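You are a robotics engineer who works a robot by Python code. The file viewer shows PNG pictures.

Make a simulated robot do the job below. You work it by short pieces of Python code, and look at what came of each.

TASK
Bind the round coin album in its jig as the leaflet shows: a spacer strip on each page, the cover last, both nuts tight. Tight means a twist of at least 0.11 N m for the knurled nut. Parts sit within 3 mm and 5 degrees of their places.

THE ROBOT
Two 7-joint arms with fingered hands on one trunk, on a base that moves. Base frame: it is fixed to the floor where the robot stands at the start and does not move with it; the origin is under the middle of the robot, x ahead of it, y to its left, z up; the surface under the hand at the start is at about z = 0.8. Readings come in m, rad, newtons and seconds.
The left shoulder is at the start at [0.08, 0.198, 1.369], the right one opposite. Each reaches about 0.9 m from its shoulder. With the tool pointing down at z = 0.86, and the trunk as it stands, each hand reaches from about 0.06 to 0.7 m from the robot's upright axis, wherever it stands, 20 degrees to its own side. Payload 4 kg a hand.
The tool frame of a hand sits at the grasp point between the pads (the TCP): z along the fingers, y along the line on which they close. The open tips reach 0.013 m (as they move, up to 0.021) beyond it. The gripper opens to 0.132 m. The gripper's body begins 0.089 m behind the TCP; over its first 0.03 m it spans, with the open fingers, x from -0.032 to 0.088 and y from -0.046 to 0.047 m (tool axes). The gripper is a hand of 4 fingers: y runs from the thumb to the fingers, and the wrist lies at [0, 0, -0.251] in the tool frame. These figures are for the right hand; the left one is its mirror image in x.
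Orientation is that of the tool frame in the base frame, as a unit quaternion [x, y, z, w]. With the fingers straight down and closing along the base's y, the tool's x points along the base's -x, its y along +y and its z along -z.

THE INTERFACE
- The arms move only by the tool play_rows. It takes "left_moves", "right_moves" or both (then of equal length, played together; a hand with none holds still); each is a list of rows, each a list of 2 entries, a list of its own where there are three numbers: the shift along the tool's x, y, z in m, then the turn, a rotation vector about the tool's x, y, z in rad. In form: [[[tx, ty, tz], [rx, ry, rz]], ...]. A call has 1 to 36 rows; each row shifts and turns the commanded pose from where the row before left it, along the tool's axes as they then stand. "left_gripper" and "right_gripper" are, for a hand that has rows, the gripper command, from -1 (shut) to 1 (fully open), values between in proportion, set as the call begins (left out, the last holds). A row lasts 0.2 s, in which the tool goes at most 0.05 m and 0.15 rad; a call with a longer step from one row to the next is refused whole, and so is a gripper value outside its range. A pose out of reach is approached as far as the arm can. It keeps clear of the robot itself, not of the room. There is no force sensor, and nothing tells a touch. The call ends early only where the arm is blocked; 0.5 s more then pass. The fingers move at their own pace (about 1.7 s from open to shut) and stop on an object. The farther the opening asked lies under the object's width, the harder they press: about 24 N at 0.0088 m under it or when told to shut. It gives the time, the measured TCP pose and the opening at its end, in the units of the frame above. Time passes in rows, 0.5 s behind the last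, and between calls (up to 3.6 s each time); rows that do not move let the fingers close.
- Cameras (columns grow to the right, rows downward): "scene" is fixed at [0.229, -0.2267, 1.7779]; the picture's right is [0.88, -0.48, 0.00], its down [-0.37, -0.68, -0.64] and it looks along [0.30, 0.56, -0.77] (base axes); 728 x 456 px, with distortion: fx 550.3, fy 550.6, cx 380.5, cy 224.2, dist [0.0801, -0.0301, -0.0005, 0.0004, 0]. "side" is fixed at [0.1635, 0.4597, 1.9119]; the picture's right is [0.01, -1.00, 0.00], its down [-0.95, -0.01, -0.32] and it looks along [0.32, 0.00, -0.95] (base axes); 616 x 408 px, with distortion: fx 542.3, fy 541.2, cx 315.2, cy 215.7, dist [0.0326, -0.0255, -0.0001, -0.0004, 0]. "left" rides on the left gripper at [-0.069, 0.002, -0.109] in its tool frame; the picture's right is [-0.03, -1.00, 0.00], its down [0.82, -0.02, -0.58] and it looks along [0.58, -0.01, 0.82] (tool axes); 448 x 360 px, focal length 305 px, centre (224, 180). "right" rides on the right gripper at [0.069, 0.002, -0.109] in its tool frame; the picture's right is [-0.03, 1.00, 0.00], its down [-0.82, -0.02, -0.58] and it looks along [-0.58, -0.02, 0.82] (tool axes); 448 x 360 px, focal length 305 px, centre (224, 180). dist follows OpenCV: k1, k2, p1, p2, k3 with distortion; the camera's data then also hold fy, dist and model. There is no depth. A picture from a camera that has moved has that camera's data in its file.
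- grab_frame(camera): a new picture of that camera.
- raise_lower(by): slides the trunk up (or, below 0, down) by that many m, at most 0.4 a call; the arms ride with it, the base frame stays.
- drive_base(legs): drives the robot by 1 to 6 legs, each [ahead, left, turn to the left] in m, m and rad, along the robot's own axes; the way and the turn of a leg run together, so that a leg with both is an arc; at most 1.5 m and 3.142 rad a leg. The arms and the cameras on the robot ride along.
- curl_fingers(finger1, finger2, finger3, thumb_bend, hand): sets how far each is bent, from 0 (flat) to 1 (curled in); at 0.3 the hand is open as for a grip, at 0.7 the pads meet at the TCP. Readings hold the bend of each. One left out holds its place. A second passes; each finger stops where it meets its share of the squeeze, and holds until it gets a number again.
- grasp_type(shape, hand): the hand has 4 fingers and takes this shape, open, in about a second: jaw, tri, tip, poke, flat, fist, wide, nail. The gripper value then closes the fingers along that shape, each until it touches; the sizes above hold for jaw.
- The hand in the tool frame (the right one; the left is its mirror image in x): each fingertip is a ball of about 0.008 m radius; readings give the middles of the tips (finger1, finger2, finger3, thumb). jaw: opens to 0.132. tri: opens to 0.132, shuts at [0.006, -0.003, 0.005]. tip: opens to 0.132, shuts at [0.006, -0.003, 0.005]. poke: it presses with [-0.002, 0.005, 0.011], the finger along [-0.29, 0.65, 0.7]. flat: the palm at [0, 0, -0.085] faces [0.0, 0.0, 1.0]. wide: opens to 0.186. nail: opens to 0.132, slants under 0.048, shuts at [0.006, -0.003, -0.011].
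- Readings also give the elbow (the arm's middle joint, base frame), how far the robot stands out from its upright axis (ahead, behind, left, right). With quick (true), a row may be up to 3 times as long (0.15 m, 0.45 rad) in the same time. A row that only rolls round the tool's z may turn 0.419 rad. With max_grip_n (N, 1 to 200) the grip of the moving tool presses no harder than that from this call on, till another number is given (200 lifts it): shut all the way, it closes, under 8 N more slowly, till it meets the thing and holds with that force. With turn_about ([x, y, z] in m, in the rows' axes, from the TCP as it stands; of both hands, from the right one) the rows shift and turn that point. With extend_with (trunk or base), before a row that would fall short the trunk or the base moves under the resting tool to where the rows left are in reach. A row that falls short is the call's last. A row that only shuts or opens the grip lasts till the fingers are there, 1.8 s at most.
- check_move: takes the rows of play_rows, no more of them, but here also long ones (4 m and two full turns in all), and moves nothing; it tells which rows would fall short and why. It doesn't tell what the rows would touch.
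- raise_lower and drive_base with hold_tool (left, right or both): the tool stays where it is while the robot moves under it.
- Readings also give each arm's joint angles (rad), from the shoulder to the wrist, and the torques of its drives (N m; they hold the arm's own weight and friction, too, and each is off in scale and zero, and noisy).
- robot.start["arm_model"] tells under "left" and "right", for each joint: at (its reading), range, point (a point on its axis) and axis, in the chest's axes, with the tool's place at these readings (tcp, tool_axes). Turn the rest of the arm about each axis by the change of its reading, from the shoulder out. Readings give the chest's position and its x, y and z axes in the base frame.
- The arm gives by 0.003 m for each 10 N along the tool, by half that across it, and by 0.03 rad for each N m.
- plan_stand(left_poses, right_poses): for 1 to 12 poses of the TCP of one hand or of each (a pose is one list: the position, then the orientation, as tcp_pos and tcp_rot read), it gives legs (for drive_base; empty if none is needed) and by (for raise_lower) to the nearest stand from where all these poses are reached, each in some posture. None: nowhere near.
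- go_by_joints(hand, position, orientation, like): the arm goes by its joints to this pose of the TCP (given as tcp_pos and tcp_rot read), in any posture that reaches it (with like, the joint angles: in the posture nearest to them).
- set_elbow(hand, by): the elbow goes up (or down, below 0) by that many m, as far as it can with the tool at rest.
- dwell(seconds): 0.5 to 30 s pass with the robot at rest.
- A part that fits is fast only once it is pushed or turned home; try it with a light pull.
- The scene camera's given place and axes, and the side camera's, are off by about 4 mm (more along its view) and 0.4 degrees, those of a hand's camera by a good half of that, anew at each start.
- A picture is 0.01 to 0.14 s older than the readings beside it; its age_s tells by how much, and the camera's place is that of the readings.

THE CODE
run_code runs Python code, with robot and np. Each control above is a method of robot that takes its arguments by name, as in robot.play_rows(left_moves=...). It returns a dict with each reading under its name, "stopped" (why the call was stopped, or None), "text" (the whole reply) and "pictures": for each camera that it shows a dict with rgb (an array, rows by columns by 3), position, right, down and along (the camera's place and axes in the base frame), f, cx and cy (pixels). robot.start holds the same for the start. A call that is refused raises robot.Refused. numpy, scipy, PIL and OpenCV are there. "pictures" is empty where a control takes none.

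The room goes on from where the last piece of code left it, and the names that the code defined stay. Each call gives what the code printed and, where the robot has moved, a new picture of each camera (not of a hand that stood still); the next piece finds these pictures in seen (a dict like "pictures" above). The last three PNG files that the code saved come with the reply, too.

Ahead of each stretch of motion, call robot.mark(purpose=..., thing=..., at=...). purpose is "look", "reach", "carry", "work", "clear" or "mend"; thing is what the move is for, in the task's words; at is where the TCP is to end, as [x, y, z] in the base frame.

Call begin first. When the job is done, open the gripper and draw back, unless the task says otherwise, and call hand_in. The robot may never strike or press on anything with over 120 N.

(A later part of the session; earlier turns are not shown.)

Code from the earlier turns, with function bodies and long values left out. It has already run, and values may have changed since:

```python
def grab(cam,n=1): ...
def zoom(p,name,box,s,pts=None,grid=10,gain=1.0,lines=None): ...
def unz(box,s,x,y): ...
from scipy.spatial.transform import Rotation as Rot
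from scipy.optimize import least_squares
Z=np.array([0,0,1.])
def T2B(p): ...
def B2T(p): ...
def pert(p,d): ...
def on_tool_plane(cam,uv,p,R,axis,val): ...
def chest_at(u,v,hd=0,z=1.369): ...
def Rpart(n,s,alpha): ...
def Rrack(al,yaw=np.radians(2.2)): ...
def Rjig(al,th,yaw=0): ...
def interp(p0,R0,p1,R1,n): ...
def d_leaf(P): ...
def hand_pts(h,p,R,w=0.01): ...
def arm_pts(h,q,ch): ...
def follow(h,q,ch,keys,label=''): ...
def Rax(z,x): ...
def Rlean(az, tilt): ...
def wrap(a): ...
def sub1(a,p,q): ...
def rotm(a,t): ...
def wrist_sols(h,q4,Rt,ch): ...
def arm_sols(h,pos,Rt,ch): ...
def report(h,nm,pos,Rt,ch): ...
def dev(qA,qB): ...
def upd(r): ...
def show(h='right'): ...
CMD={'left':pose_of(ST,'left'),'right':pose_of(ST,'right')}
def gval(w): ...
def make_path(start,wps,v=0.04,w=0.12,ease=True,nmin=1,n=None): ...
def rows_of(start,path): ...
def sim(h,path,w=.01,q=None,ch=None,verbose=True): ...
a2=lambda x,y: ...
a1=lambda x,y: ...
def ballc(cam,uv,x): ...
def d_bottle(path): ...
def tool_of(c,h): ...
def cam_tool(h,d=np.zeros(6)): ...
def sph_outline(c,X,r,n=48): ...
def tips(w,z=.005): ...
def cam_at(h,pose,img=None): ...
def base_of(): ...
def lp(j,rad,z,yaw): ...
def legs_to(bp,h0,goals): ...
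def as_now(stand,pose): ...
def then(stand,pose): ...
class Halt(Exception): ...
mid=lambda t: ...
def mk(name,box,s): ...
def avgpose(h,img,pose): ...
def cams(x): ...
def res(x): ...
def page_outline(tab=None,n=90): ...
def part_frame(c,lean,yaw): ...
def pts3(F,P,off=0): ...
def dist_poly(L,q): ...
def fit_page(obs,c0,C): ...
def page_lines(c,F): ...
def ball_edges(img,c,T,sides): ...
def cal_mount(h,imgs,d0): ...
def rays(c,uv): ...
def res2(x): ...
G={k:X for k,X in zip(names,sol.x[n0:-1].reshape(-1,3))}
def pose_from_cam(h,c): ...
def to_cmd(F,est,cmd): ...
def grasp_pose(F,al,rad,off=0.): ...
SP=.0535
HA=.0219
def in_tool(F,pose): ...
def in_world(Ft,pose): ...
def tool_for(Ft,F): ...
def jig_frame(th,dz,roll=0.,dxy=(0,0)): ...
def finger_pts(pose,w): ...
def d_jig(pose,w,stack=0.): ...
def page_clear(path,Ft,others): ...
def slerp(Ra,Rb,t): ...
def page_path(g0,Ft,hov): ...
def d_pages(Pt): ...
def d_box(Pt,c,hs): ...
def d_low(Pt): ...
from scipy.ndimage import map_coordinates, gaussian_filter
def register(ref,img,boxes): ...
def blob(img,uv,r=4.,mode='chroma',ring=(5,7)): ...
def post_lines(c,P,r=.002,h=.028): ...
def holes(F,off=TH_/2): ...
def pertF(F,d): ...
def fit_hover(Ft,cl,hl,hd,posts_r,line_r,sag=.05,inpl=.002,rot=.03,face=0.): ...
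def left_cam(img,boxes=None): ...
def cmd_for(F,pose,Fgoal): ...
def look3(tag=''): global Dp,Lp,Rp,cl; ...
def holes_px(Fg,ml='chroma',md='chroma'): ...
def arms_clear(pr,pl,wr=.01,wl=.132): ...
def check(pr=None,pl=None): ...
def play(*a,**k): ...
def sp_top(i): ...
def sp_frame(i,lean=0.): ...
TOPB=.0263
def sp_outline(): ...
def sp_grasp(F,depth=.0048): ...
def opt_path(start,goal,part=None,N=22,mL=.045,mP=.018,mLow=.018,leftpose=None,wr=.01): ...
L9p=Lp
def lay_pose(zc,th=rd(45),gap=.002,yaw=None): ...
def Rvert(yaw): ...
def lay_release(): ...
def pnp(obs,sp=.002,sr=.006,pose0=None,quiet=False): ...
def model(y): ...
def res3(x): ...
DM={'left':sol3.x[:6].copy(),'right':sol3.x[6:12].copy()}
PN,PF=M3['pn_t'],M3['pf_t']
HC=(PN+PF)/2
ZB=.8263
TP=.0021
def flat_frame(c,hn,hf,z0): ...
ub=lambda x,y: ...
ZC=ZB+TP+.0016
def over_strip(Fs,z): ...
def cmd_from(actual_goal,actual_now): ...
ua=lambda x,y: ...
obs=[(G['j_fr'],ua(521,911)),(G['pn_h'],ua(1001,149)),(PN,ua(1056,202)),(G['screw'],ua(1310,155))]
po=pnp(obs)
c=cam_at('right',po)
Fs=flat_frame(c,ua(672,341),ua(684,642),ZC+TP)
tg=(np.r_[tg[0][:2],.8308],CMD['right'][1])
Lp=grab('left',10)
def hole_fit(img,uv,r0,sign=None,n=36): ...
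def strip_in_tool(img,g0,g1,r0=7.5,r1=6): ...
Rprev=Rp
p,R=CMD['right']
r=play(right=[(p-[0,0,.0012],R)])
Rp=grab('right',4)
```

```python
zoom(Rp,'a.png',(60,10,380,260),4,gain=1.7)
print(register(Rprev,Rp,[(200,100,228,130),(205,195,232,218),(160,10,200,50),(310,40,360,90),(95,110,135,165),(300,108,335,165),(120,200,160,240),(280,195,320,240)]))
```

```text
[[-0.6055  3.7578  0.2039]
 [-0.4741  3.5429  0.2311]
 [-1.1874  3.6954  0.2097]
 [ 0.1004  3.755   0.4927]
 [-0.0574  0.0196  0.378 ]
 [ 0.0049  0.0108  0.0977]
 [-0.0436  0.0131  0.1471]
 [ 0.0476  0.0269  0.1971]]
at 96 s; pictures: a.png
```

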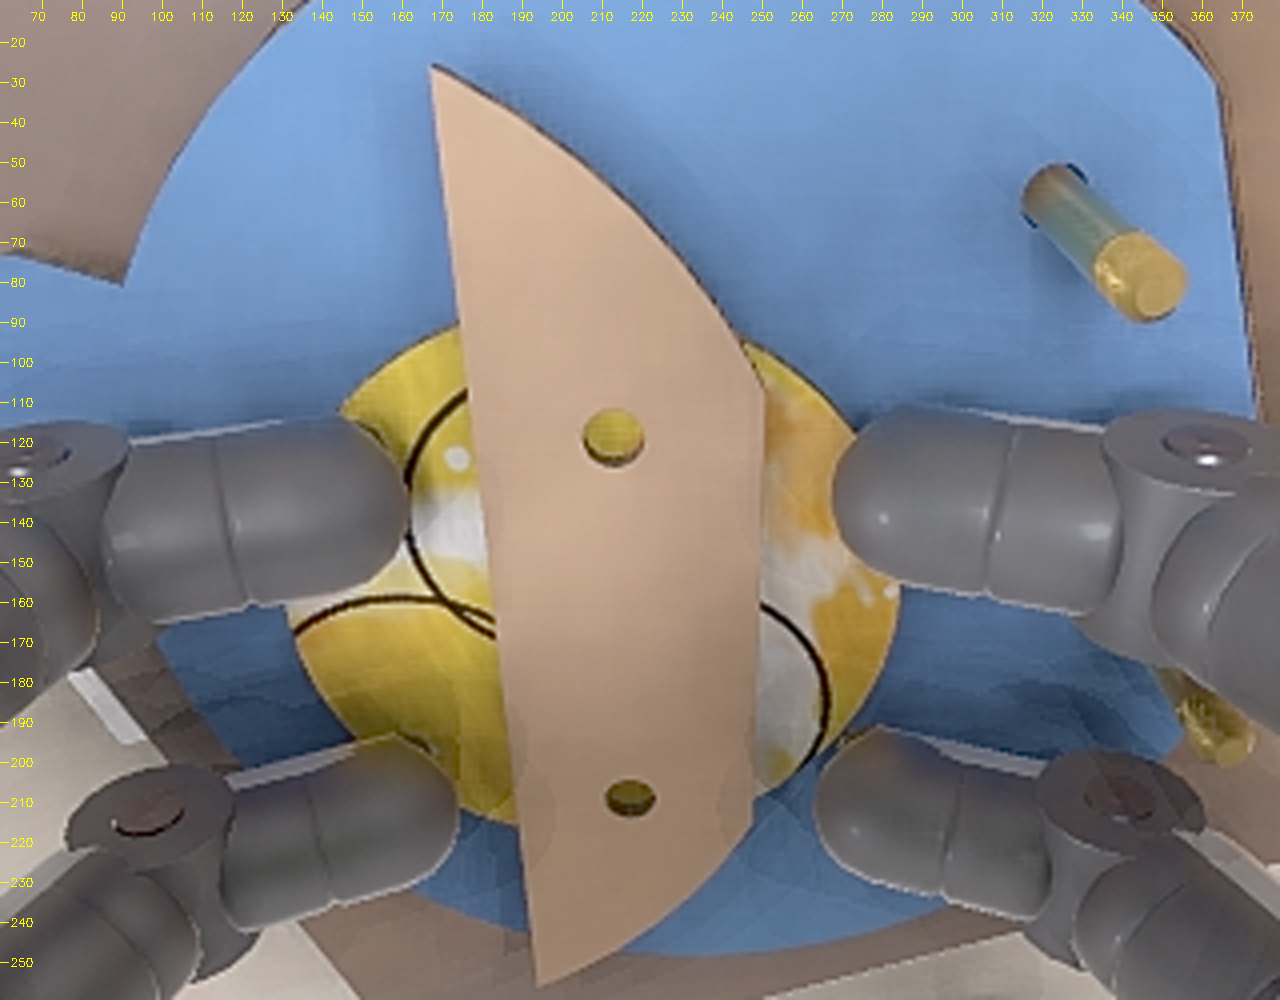

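```python
Rprev=Rp; strip_in_tool(Rp,(213,118.8),(217,209))
p,R=CMD['right']; r=play(right=[(p-[0,0,.001],R)]); print(r['right_fingertips'],r['right_joint torques'])
Rp=grab('right',4)
sh=register(Rprev,Rp,[(200,104,228,134),(205,198,232,221),(160,14,200,54),(310,44,360,94),(70,55,110,100),(95,110,135,165),(300,108,335,165),(120,200,160,240),(280,195,320,240)]); print(sh)
strip_in_tool(Rp,(213,118.8)+sh[0,:2],(217,209)+sh[1,:2])
```

```text
holes px [212.91 118.98   7.72   7.29] [217.07 209.19   6.22   4.61] in tool [ 0.0219 -0.0007 -0.0048] [-0.0219 -0.0007 -0.0048]
right n 1 err mm [1.8 0.8 0.4] mrad [ 4.  0. -1.] w 0.0376 q [-0.272, 0.017, 0.689, 0.944, 0.67, -2.009, 0.079] t 96.8
[[0.0174, 0.0273, -0.0111], [-0.0181, 0.027, -0.0104], [-0.0184, -0.0273, -0.0106], [0.0177, -0.0269, -0.01]] [0.33, 15.43, 12.99, 10.01, -0.16, 0.0, -0.05]
[[-0.08    0.3307  0.1353]
 [ 0.0243  0.7159  0.1078]
 [-0.3002 -0.1824  0.0936]
 [ 0.6357  0.0208  0.2876]
 [-0.7922  0.188   0.1373]
 [-0.0922  0.0249  0.1331]
 [-0.0004 -0.0015  0.0894]
 [ 0.0139  0.0005  0.0561]
 [ 0.0491  0.0157  0.0664]]
holes px [212.77 119.28   7.8    7.27] [217.06 209.9    6.25   4.66] in tool [ 0.0221 -0.0007 -0.0056] [-0.0217 -0.0007 -0.0056]
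at 97 s; pictures: scene, side
```

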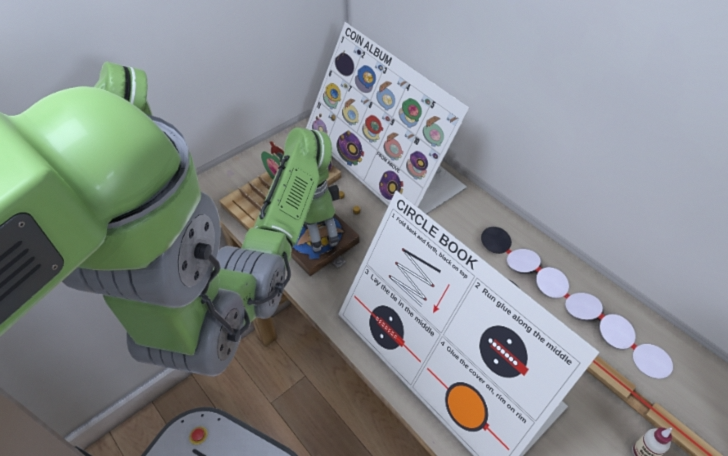

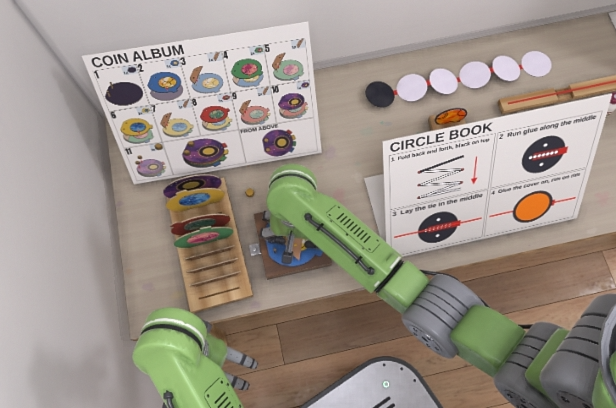

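```python
Rprev=Rp; p,R=CMD['right']; r=play(right=[(p-[0,0,.0015],R)]); print(r['right_fingertips'],r['right_joint torques'])
Rp=grab('right',4)
sh=register(Rprev,Rp,[(200,104,228,134),(205,198,232,221),(160,14,200,54),(310,44,360,94),(70,55,110,100),(95,110,135,165),(300,108,335,165),(120,200,160,240),(280,195,320,240)]); print(sh)
strip_in_tool(Rp,(212.8,119.3)+sh[0,:2],(217,209.9)+sh[1,:2])
robot.mark(purpose='reach',thing='first spacer strip',at=CMD['right'][0].tolist())
r=play(right=[CMD['right']]*6,rg=-1,max_grip_n=5); print(r['right_fingertips'],r['right_joint torques'])
Rp=grab('right',4); Lp=grab('left',10)
zoom(Rp,'a.png',(60,10,380,260),4,gain=1.7); zoom(Lp,'b.png',(120,250,260,350),9,gain=1.7)
```

```text
right n 1 err mm [0.8 0.1 1.9] mrad [ 4.  0. -1.] w 0.0375 q [-0.271, 0.019, 0.686, 0.942, 0.668, -2.005, 0.077] t 97.2
[[0.0174, 0.0273, -0.0111], [-0.0181, 0.027, -0.0104], [-0.0184, -0.0273, -0.0106], [0.0177, -0.0269, -0.01]] [0.17, 14.46, 12.33, 8.47, -0.14, 0.03, 0.0]
[[-0.0653  0.1488  0.0874]
 [ 0.0094  0.3406  0.1063]
 [-0.3165 -0.2924  0.1102]
 [ 0.566  -0.2968  0.4456]
 [-0.663   0.0134  0.1422]
 [-0.0649  0.0204  0.1218]
 [ 0.0192  0.0001  0.1176]
 [ 0.1168  0.0916  0.143 ]
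 [ 0.0075  0.0079  0.0692]]
holes px [212.71 119.41   7.85   7.26] [217.13 210.21   6.31   4.71] in tool [ 0.0222 -0.0007 -0.0059] [-0.0216 -0.0006 -0.0059]
right n 6 err mm [0.8 0.4 2. ] mrad [ 5. -2. -1.] w 0.0209 q [-0.272, 0.021, 0.686, 0.942, 0.667, -2.005, 0.077] t 98.9
[[0.0176, 0.0177, -0.0112], [-0.0179, 0.0182, -0.0108], [-0.0179, -0.0187, -0.0107], [0.0171, -0.0197, -0.0098]] [0.24, 12.99, 11.51, 8.0, -0.14, -0.03, 0.07]
at 99 s; pictures: scene, right, side, a.png, b.png
```

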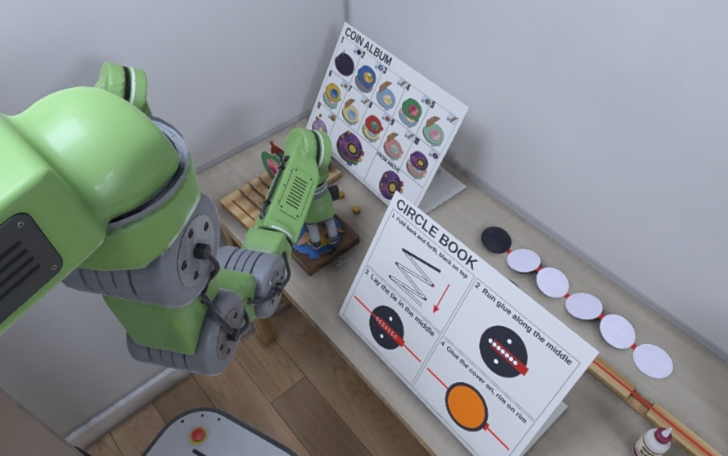

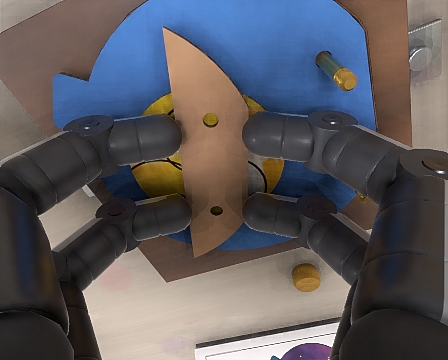

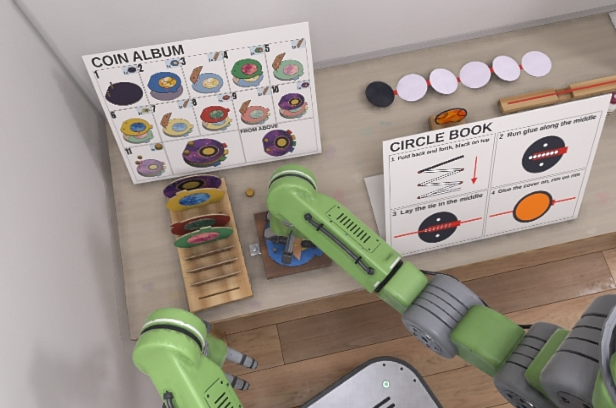

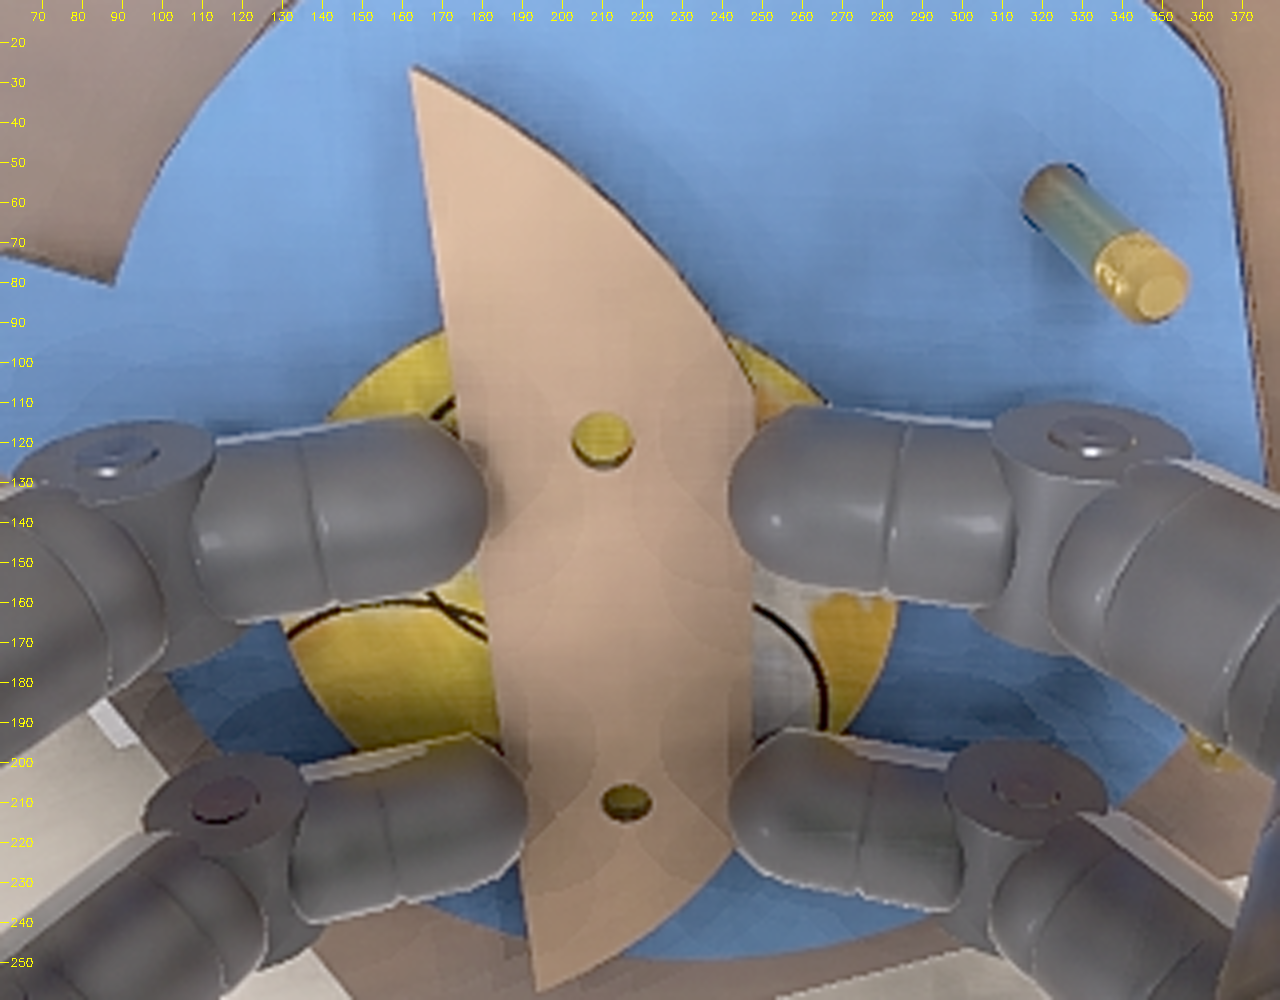

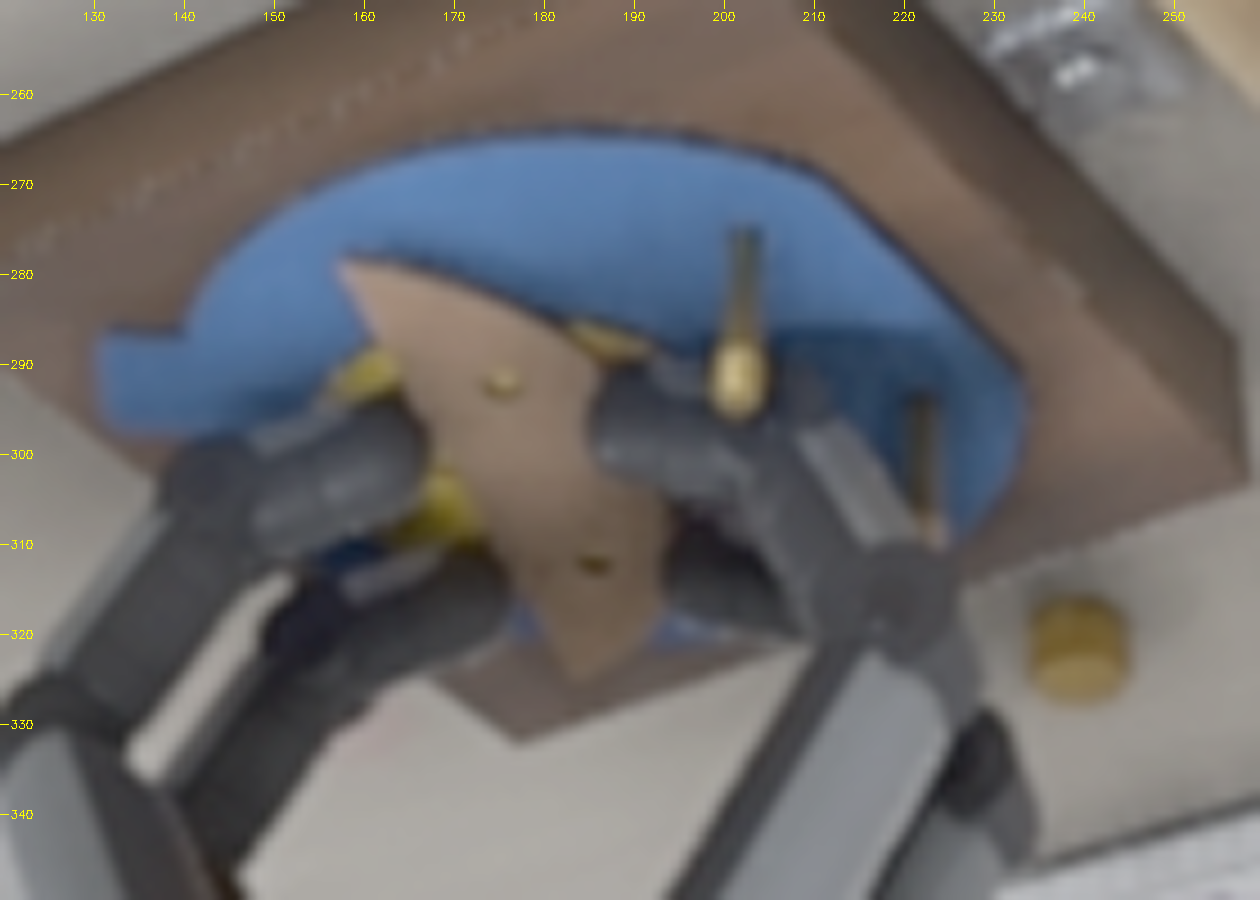

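```python
p,R=CMD['right']; ZPRESS=p[2]-ZC; print(ZPRESS)
robot.mark(purpose='carry',thing='first spacer strip',at=np.r_[HC[:2],ZB+TP].tolist())
r=play(right=[(p+[0,0,z],R) for z in(.004,.010,.018,.026,.034)]); print(r['right_fingertips'])
Rp=grab('right',4); Lp=grab('left',10)
zoom(Rp,'a.png',(60,10,380,260),4,gain=1.7); zoom(Lp,'b.png',(120,260,260,360),9,gain=1.7)
```

```text
-0.0029000000000000137
right n 5 err mm [1.4 0.6 0.5] mrad [ 5. -0. -1.] w 0.0209 q [-0.271, -0.019, 0.787, 0.963, 0.737, -2.129, 0.143] t 100.4
[[0.0176, 0.0177, -0.0112], [-0.0182, 0.0182, -0.0099], [-0.0179, -0.0187, -0.0107], [0.0171, -0.0197, -0.0098]]
at 100 s; pictures: scene, right, side, a.png, b.png
```

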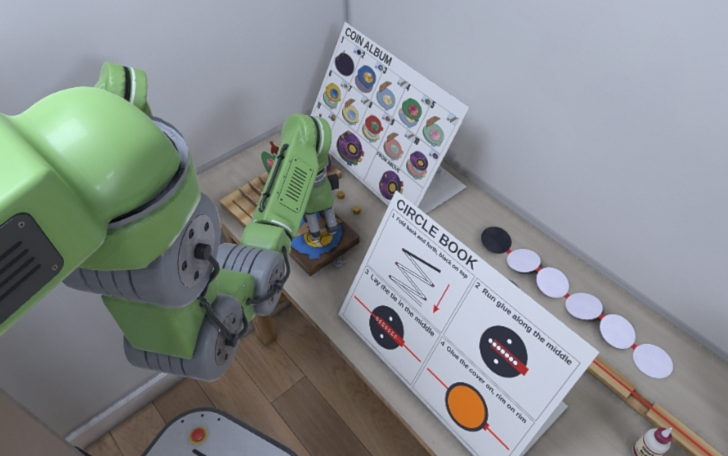

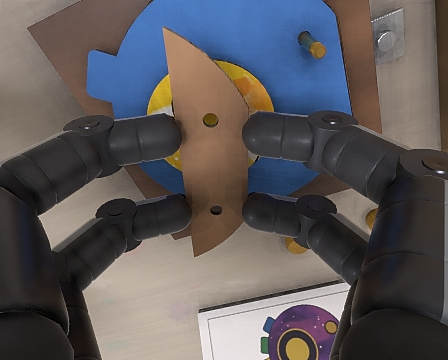

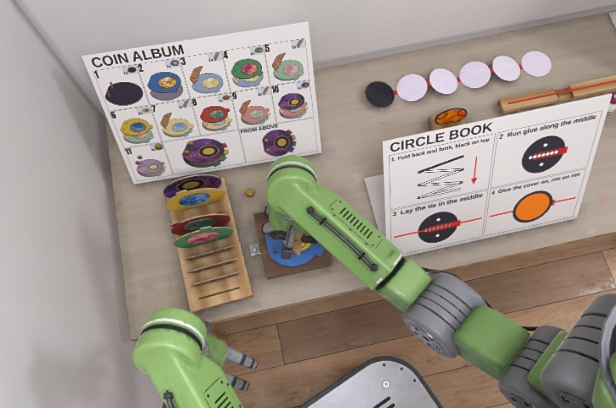

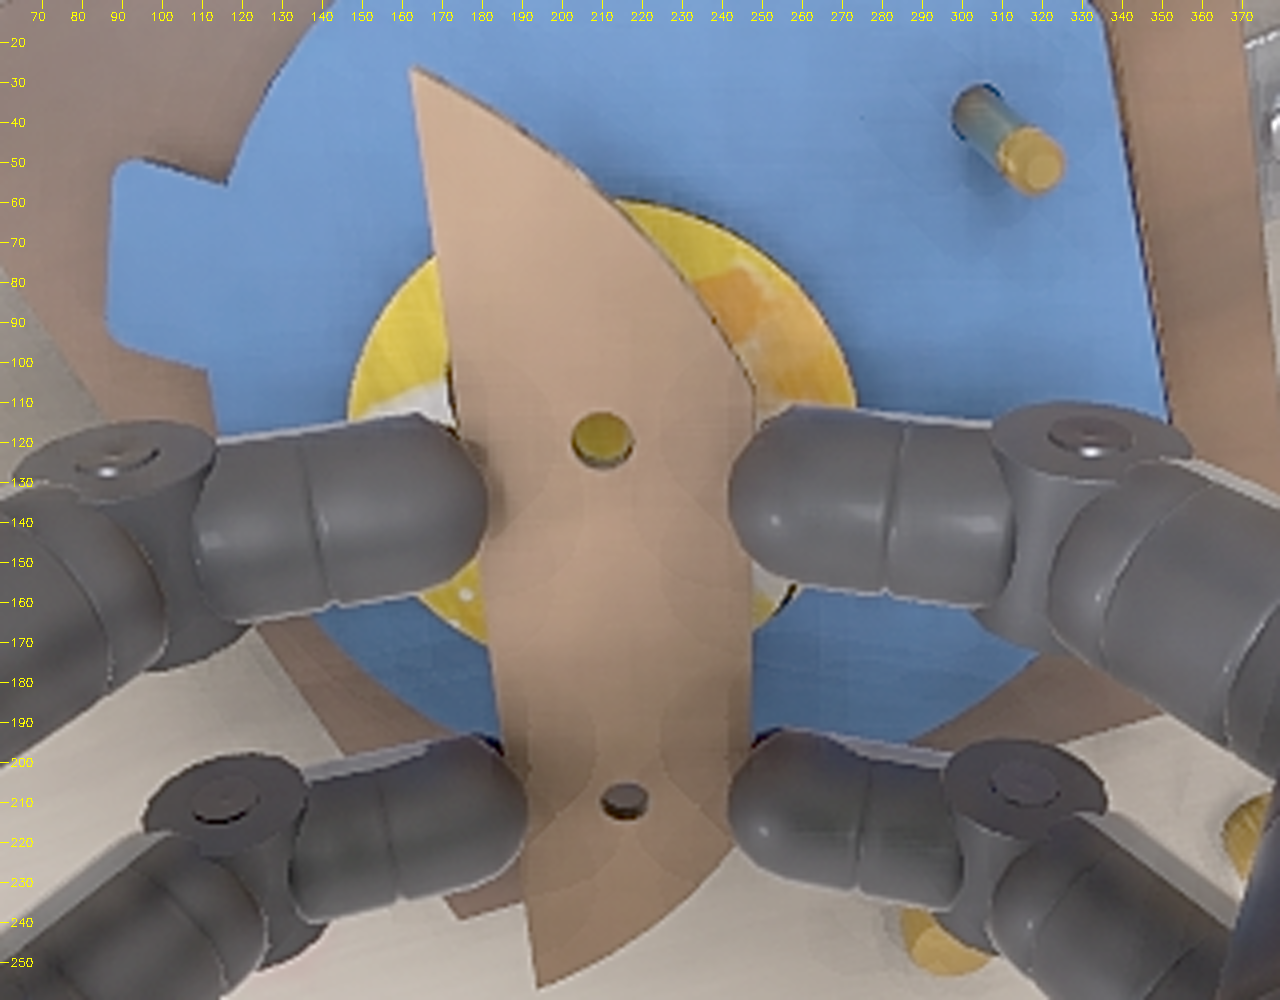

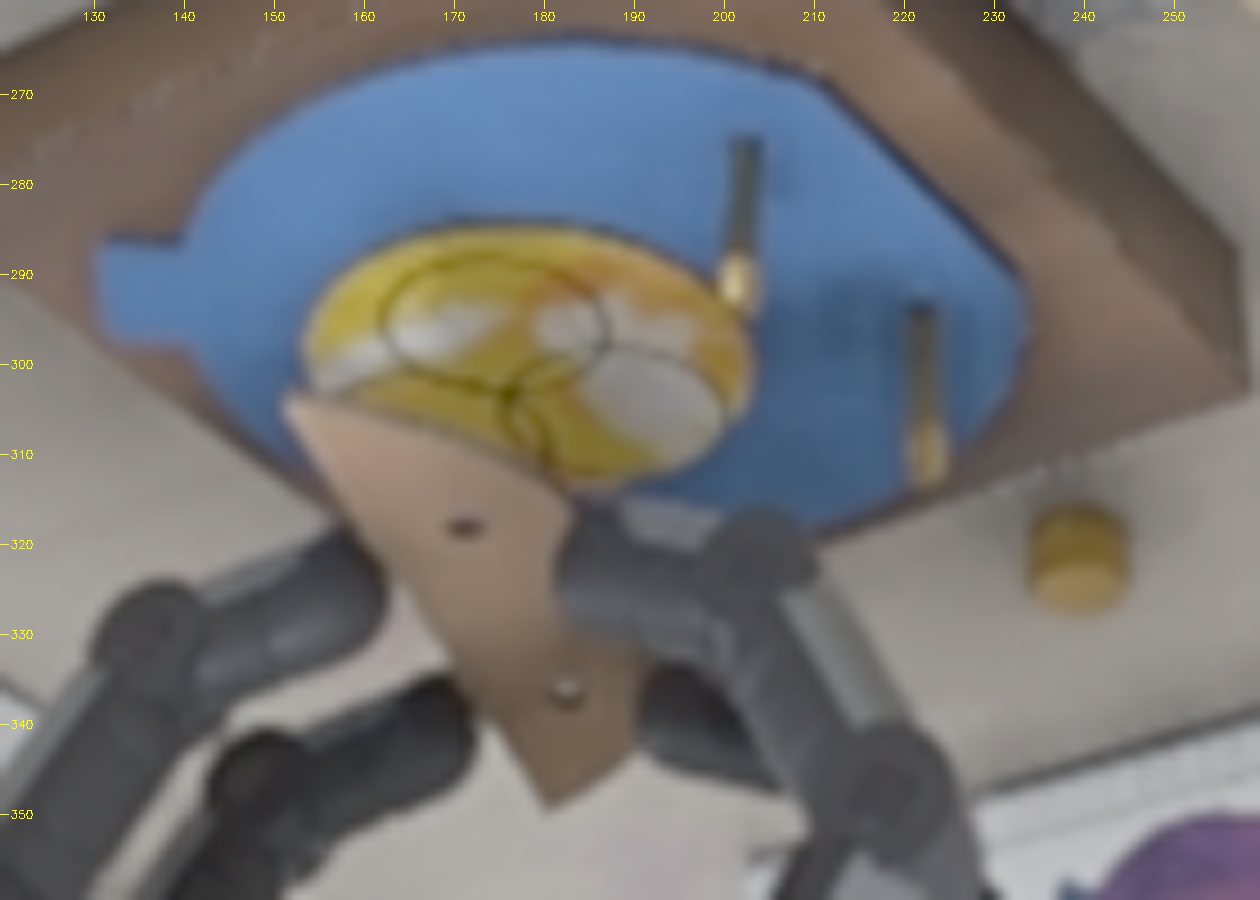

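```python
import inspect
Rp=grab('right',8); Lp=grab('left',12); Dp=grab('side',8)
h0,h1=strip_in_tool(Rp,(210.3,119.5),(215.8,209.8))
zoom(Rp,'r.png',(0,0,448,360),2.5,grid=50)
zoom(Lp,'l.png',(90,200,290,360),5,grid=20)
show()
```

```text
holes px [210.1  119.79   7.73   7.2 ] [215.8  209.93   6.01   4.63] in tool [ 0.0217 -0.0017 -0.0051] [-0.0221 -0.0013 -0.0051]
right t 100.4 tcp [0.5892 0.3715 0.8616] z [ 0.007  0.01  -1.   ] x [-0.933  0.36  -0.003] w 0.0209 q [-0.271, -0.019, 0.787, 0.963, 0.737, -2.129, 0.143]
at 100 s; pictures: r.png, l.png
```

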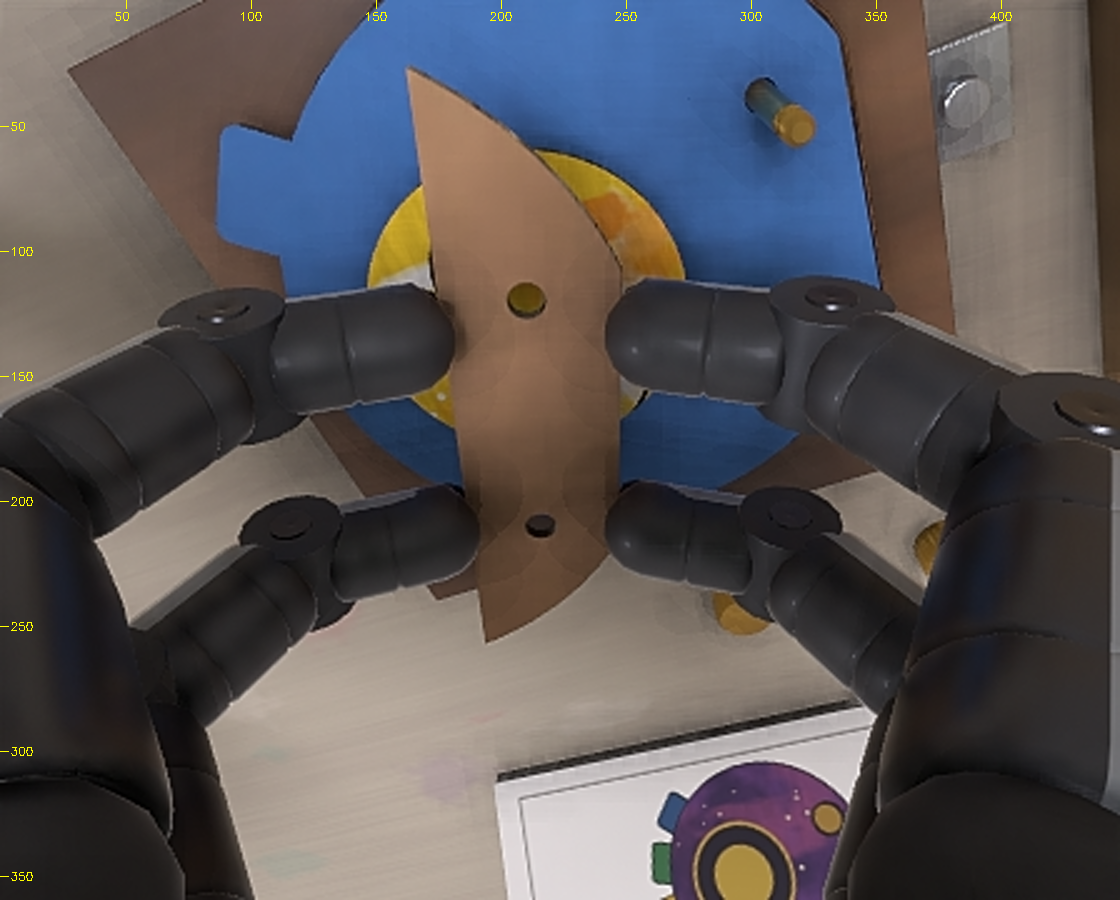

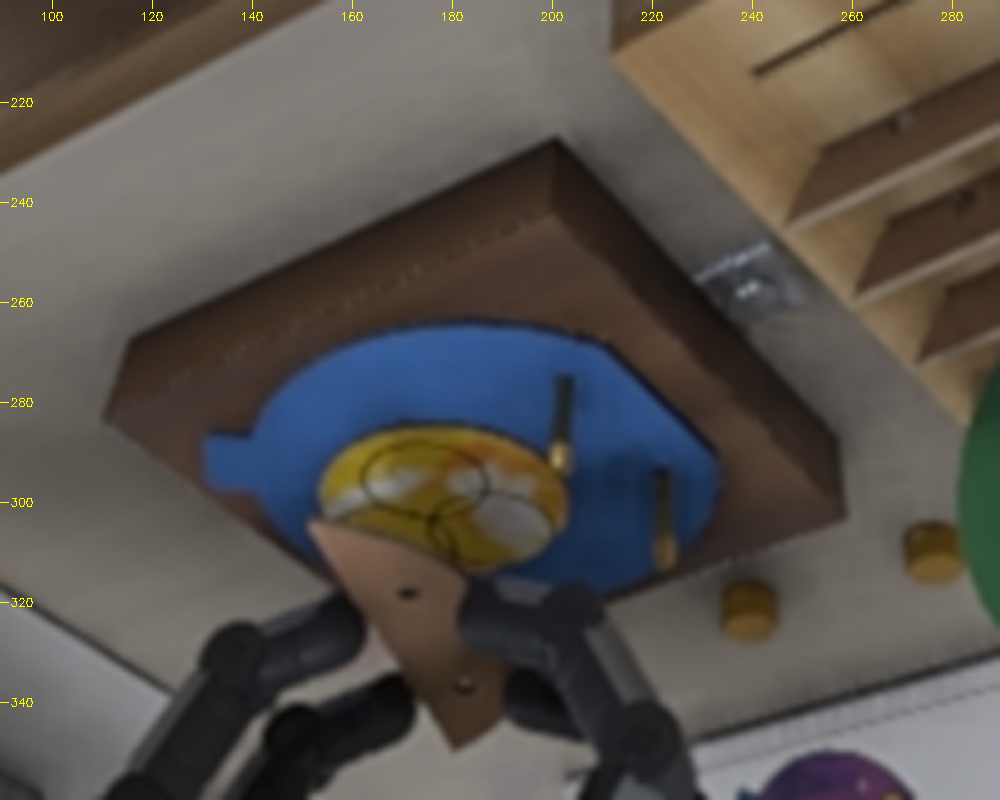

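```python
pose=pnp([(G['j_nr'],(27.2,27.6)),(PN,(318.4,51.0)),(G['j_fr'],(174.8,239.6)),(G['screw'],(386,39.6))])
def strip_goal(h0,h1,pose,dz,dxy=(0,0)):
    """actual tool pose that puts the strip's holes (tool coords, top face) over the posts, underside dz above tips"""
    p,R=pose; a=R@(h0-h1); b=PN-PF
    ang=np.arctan2(np.cross(a,b)[2],a[:2]@b[:2]); R2=rotm(Z,ang)@R
    return HC+Z*(dz+TP)+T2B([*dxy,0])-R2@(h0+h1)/2,R2
g=strip_goal(h0,h1,pose,.003); gc=cmd_from(g,pose); print(B2T(gc[0]),B2T(CMD['right'][0]))
p0,R0=CMD['right']
path=make_path(CMD['right'],[(np.r_[(p0+.75*(gc[0]-p0))[:2],p0[2]],slerp(R0,gc[1],.8)),(gc[0]+[0,0,.004],gc[1]),gc],v=.014,w=.10)
print(len(path),np.round([B2T(p[0]) for p in path],4))
if check(path):
    arms_clear(path,[CMD['left']])
    robot.mark(purpose='carry',thing='spacer strip',at=gc[0].tolist())
    play(right=path); show()
    Rp=grab('right',8); Lp=grab('left',12); Dp=grab('side',8)
    zoom(Rp,'r.png',(130,0,310,260),4,grid=20); zoom(Lp,'l.png',(160,250,260,350),9,grid=10); zoom(Dp,'d.png',(235,195,315,275),10)
```

```text
pnp mm [ 2.8  0.1 -1.1] mrad [-3.  9.  0.] res px [ 0.1  1.1  0.8 -0.1 -1.5 -0.9 -0.  -0.4]
[0.5835 0.423  0.855 ] [0.5878 0.3709 0.8611]
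6 [[0.5873 0.3766 0.8611]
 [0.5864 0.3879 0.8611]
 [0.5855 0.3991 0.8611]
 [0.5846 0.4103 0.8611]
 [0.5836 0.4226 0.8595]
 [0.5835 0.423  0.855 ]]
every row is in reach
right rows 6 ik err 0.0001 leaflet clr 0.129 q end [-0.37  0.14  0.66  0.88  0.7  -2.06 -0.14] qmin [-0.37  0.01  0.66  0.88  0.7  -2.12 -0.14] qmax [-0.29  0.14  0.77  0.95  0.73 -2.06  0.12]
arm to arm 0.150 left q [-0.03 -0.89  1.51  1.29  2.2   2.45 -0.28]
right n 6 err mm [1.7 0.2 2.1] mrad [ 6. -5. -3.] w 0.0209 q [-0.367, 0.126, 0.677, 0.887, 0.698, -2.061, -0.143] t 102.1
right t 102.1 tcp [0.5853 0.4232 0.8571] z [ 0.01   0.013 -1.   ] x [-1.     0.024 -0.009] w 0.0209 q [-0.367, 0.126, 0.677, 0.887, 0.698, -2.061, -0.143]
at 102 s; pictures: scene, right, side, r.png, l.png, d.png
```

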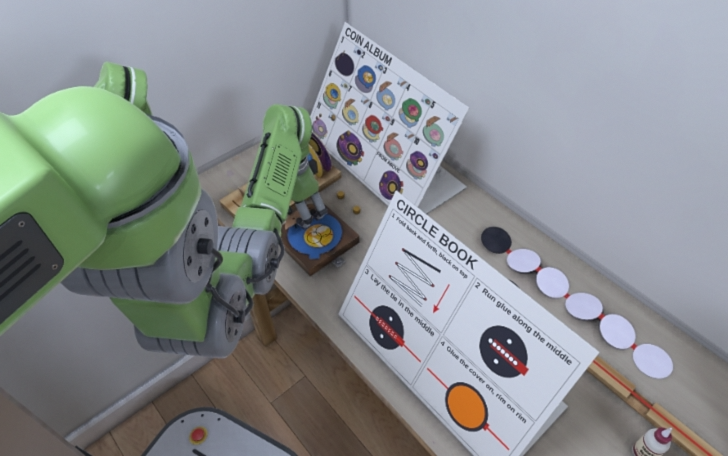

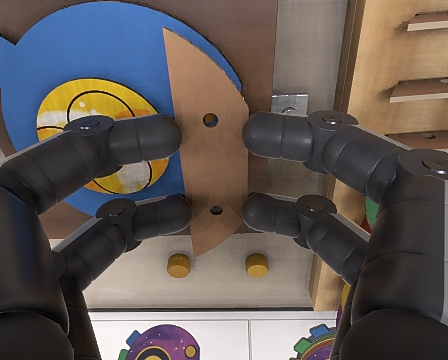

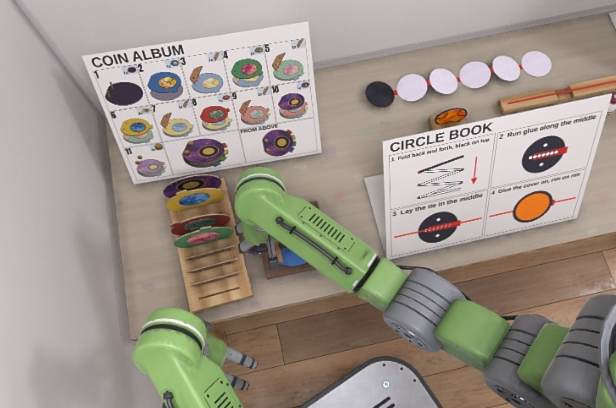

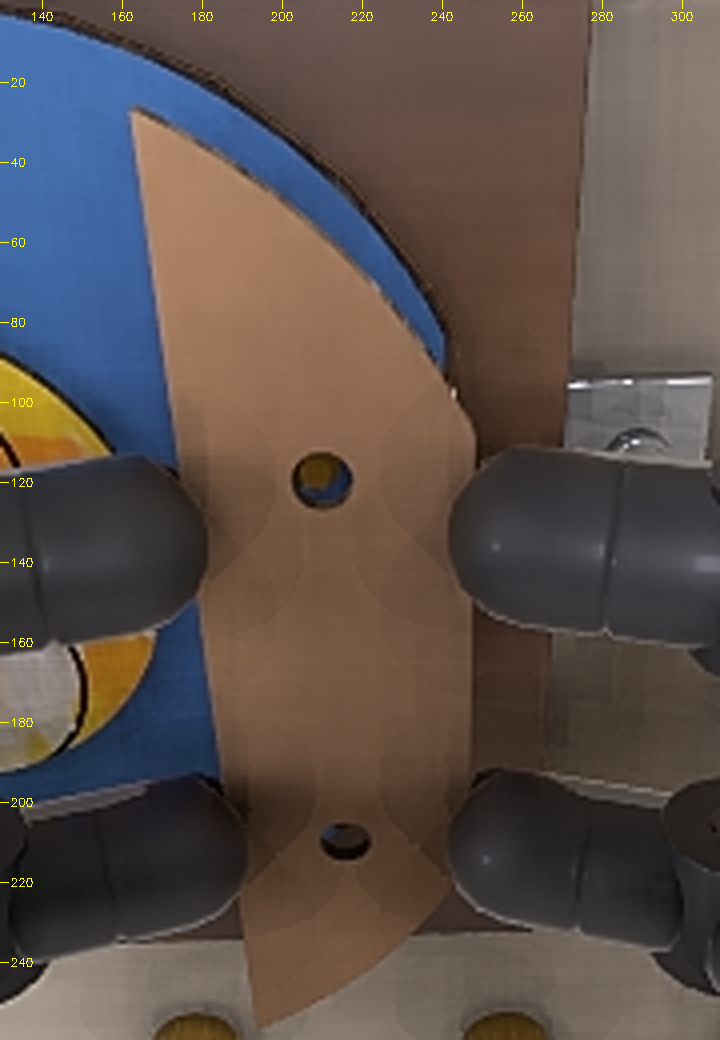

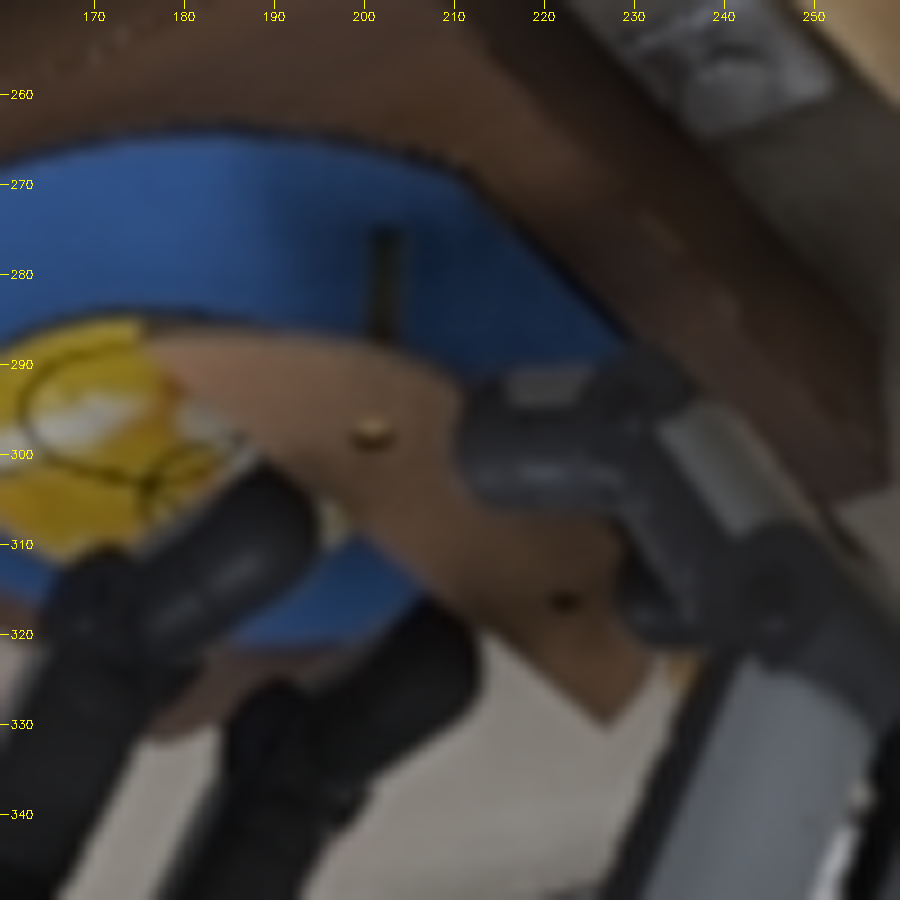

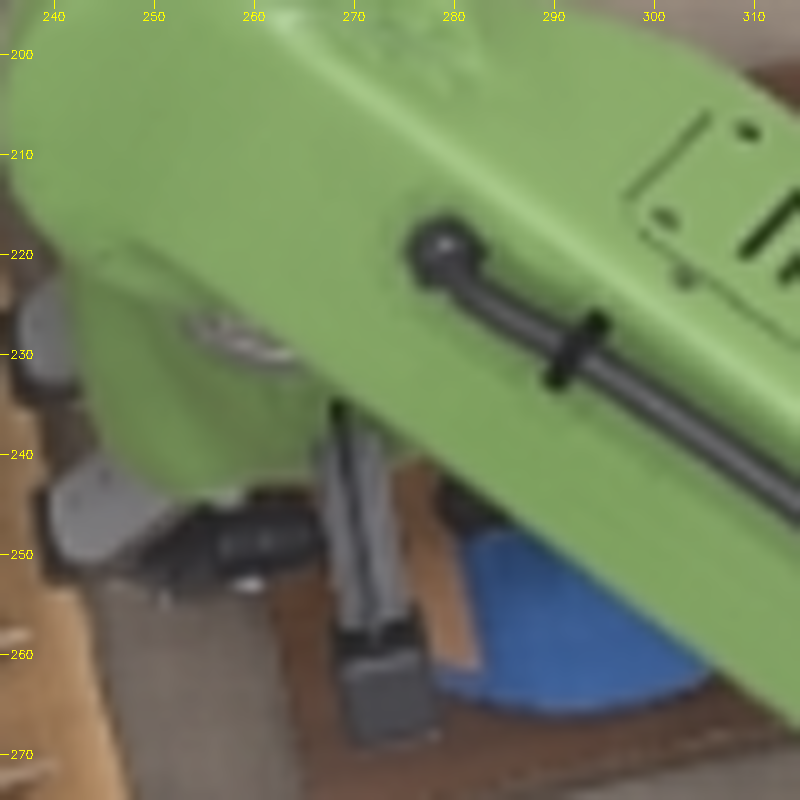

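```python
zoom(Rp,'r.png',(190,100,235,140),20,grid=5,gain=1.4)
zoom(Rp,'r2.png',(195,195,240,225),20,grid=5,gain=1.6)
zoom(L9p,'l.png',(185,262,240,325),16,grid=5,gain=1.4)
print({k:np.round(B2T(v),4) for k,v in G.items()})
```

```text
{'j_nl': array([0.5181, 0.4506, 0.8242]), 'j_nl_b': array([0.5181, 0.4506, 0.8   ]), 'j_fl': array([0.6566, 0.449 , 0.8242]), 'j_fr': array([0.6551, 0.3106, 0.8242]), 'j_nr': array([0.5166, 0.3121, 0.8242]), 'nut1': array([0.7149, 0.4472, 0.808 ]), 'pn_b': array([0.5646, 0.4218, 0.8263]), 'pf_b': array([0.6084, 0.4214, 0.8263]), 'pn_t': array([0.5646, 0.4218, 0.8539]), 'pf_t': array([0.6084, 0.4214, 0.8539]), 'r_nr': array([0.489 , 0.4852, 0.8208]), 'r_nr_b': array([0.4893, 0.4853, 0.7999]), 'r_nl': array([0.4841, 0.6134, 0.82  ]), 'screw': array([0.5873, 0.4636, 0.8038]), 's1r': array([0.5107, 0.4963, 0.8375]), 's1l': array([0.5067, 0.6033, 0.8371]), 's2r': array([0.5385, 0.4976, 0.8376]), 's2l': array([0.5349, 0.6045, 0.8368]), 's3r': array([0.5667, 0.4987, 0.8372]), 's3l': array([0.5627, 0.6063, 0.8367]), 's4r': array([0.5952, 0.5004, 0.8374]), 'h1r': array([0.5087, 0.5284, 0.825 ]), 'h1l': array([0.507 , 0.5721, 0.8249]), 'h2r': array([0.5357, 0.5292, 0.8262]), 'h2l': array([0.5353, 0.5732, 0.8247]), 'h3r': array([0.5641, 0.5304, 0.8252]), 'h3l': array([0.5637, 0.5748, 0.824 ]), 'h4r': array([0.5929, 0.5315, 0.8251]), 'h4l': array([0.5889, 0.5757, 0.8263]), 'pn_h': array([0.5646, 0.4218, 0.8283]), 'pf_h': array([0.6084, 0.4214, 0.8283])}
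at 102 s; pictures: r.png, r2.png, l.png
```

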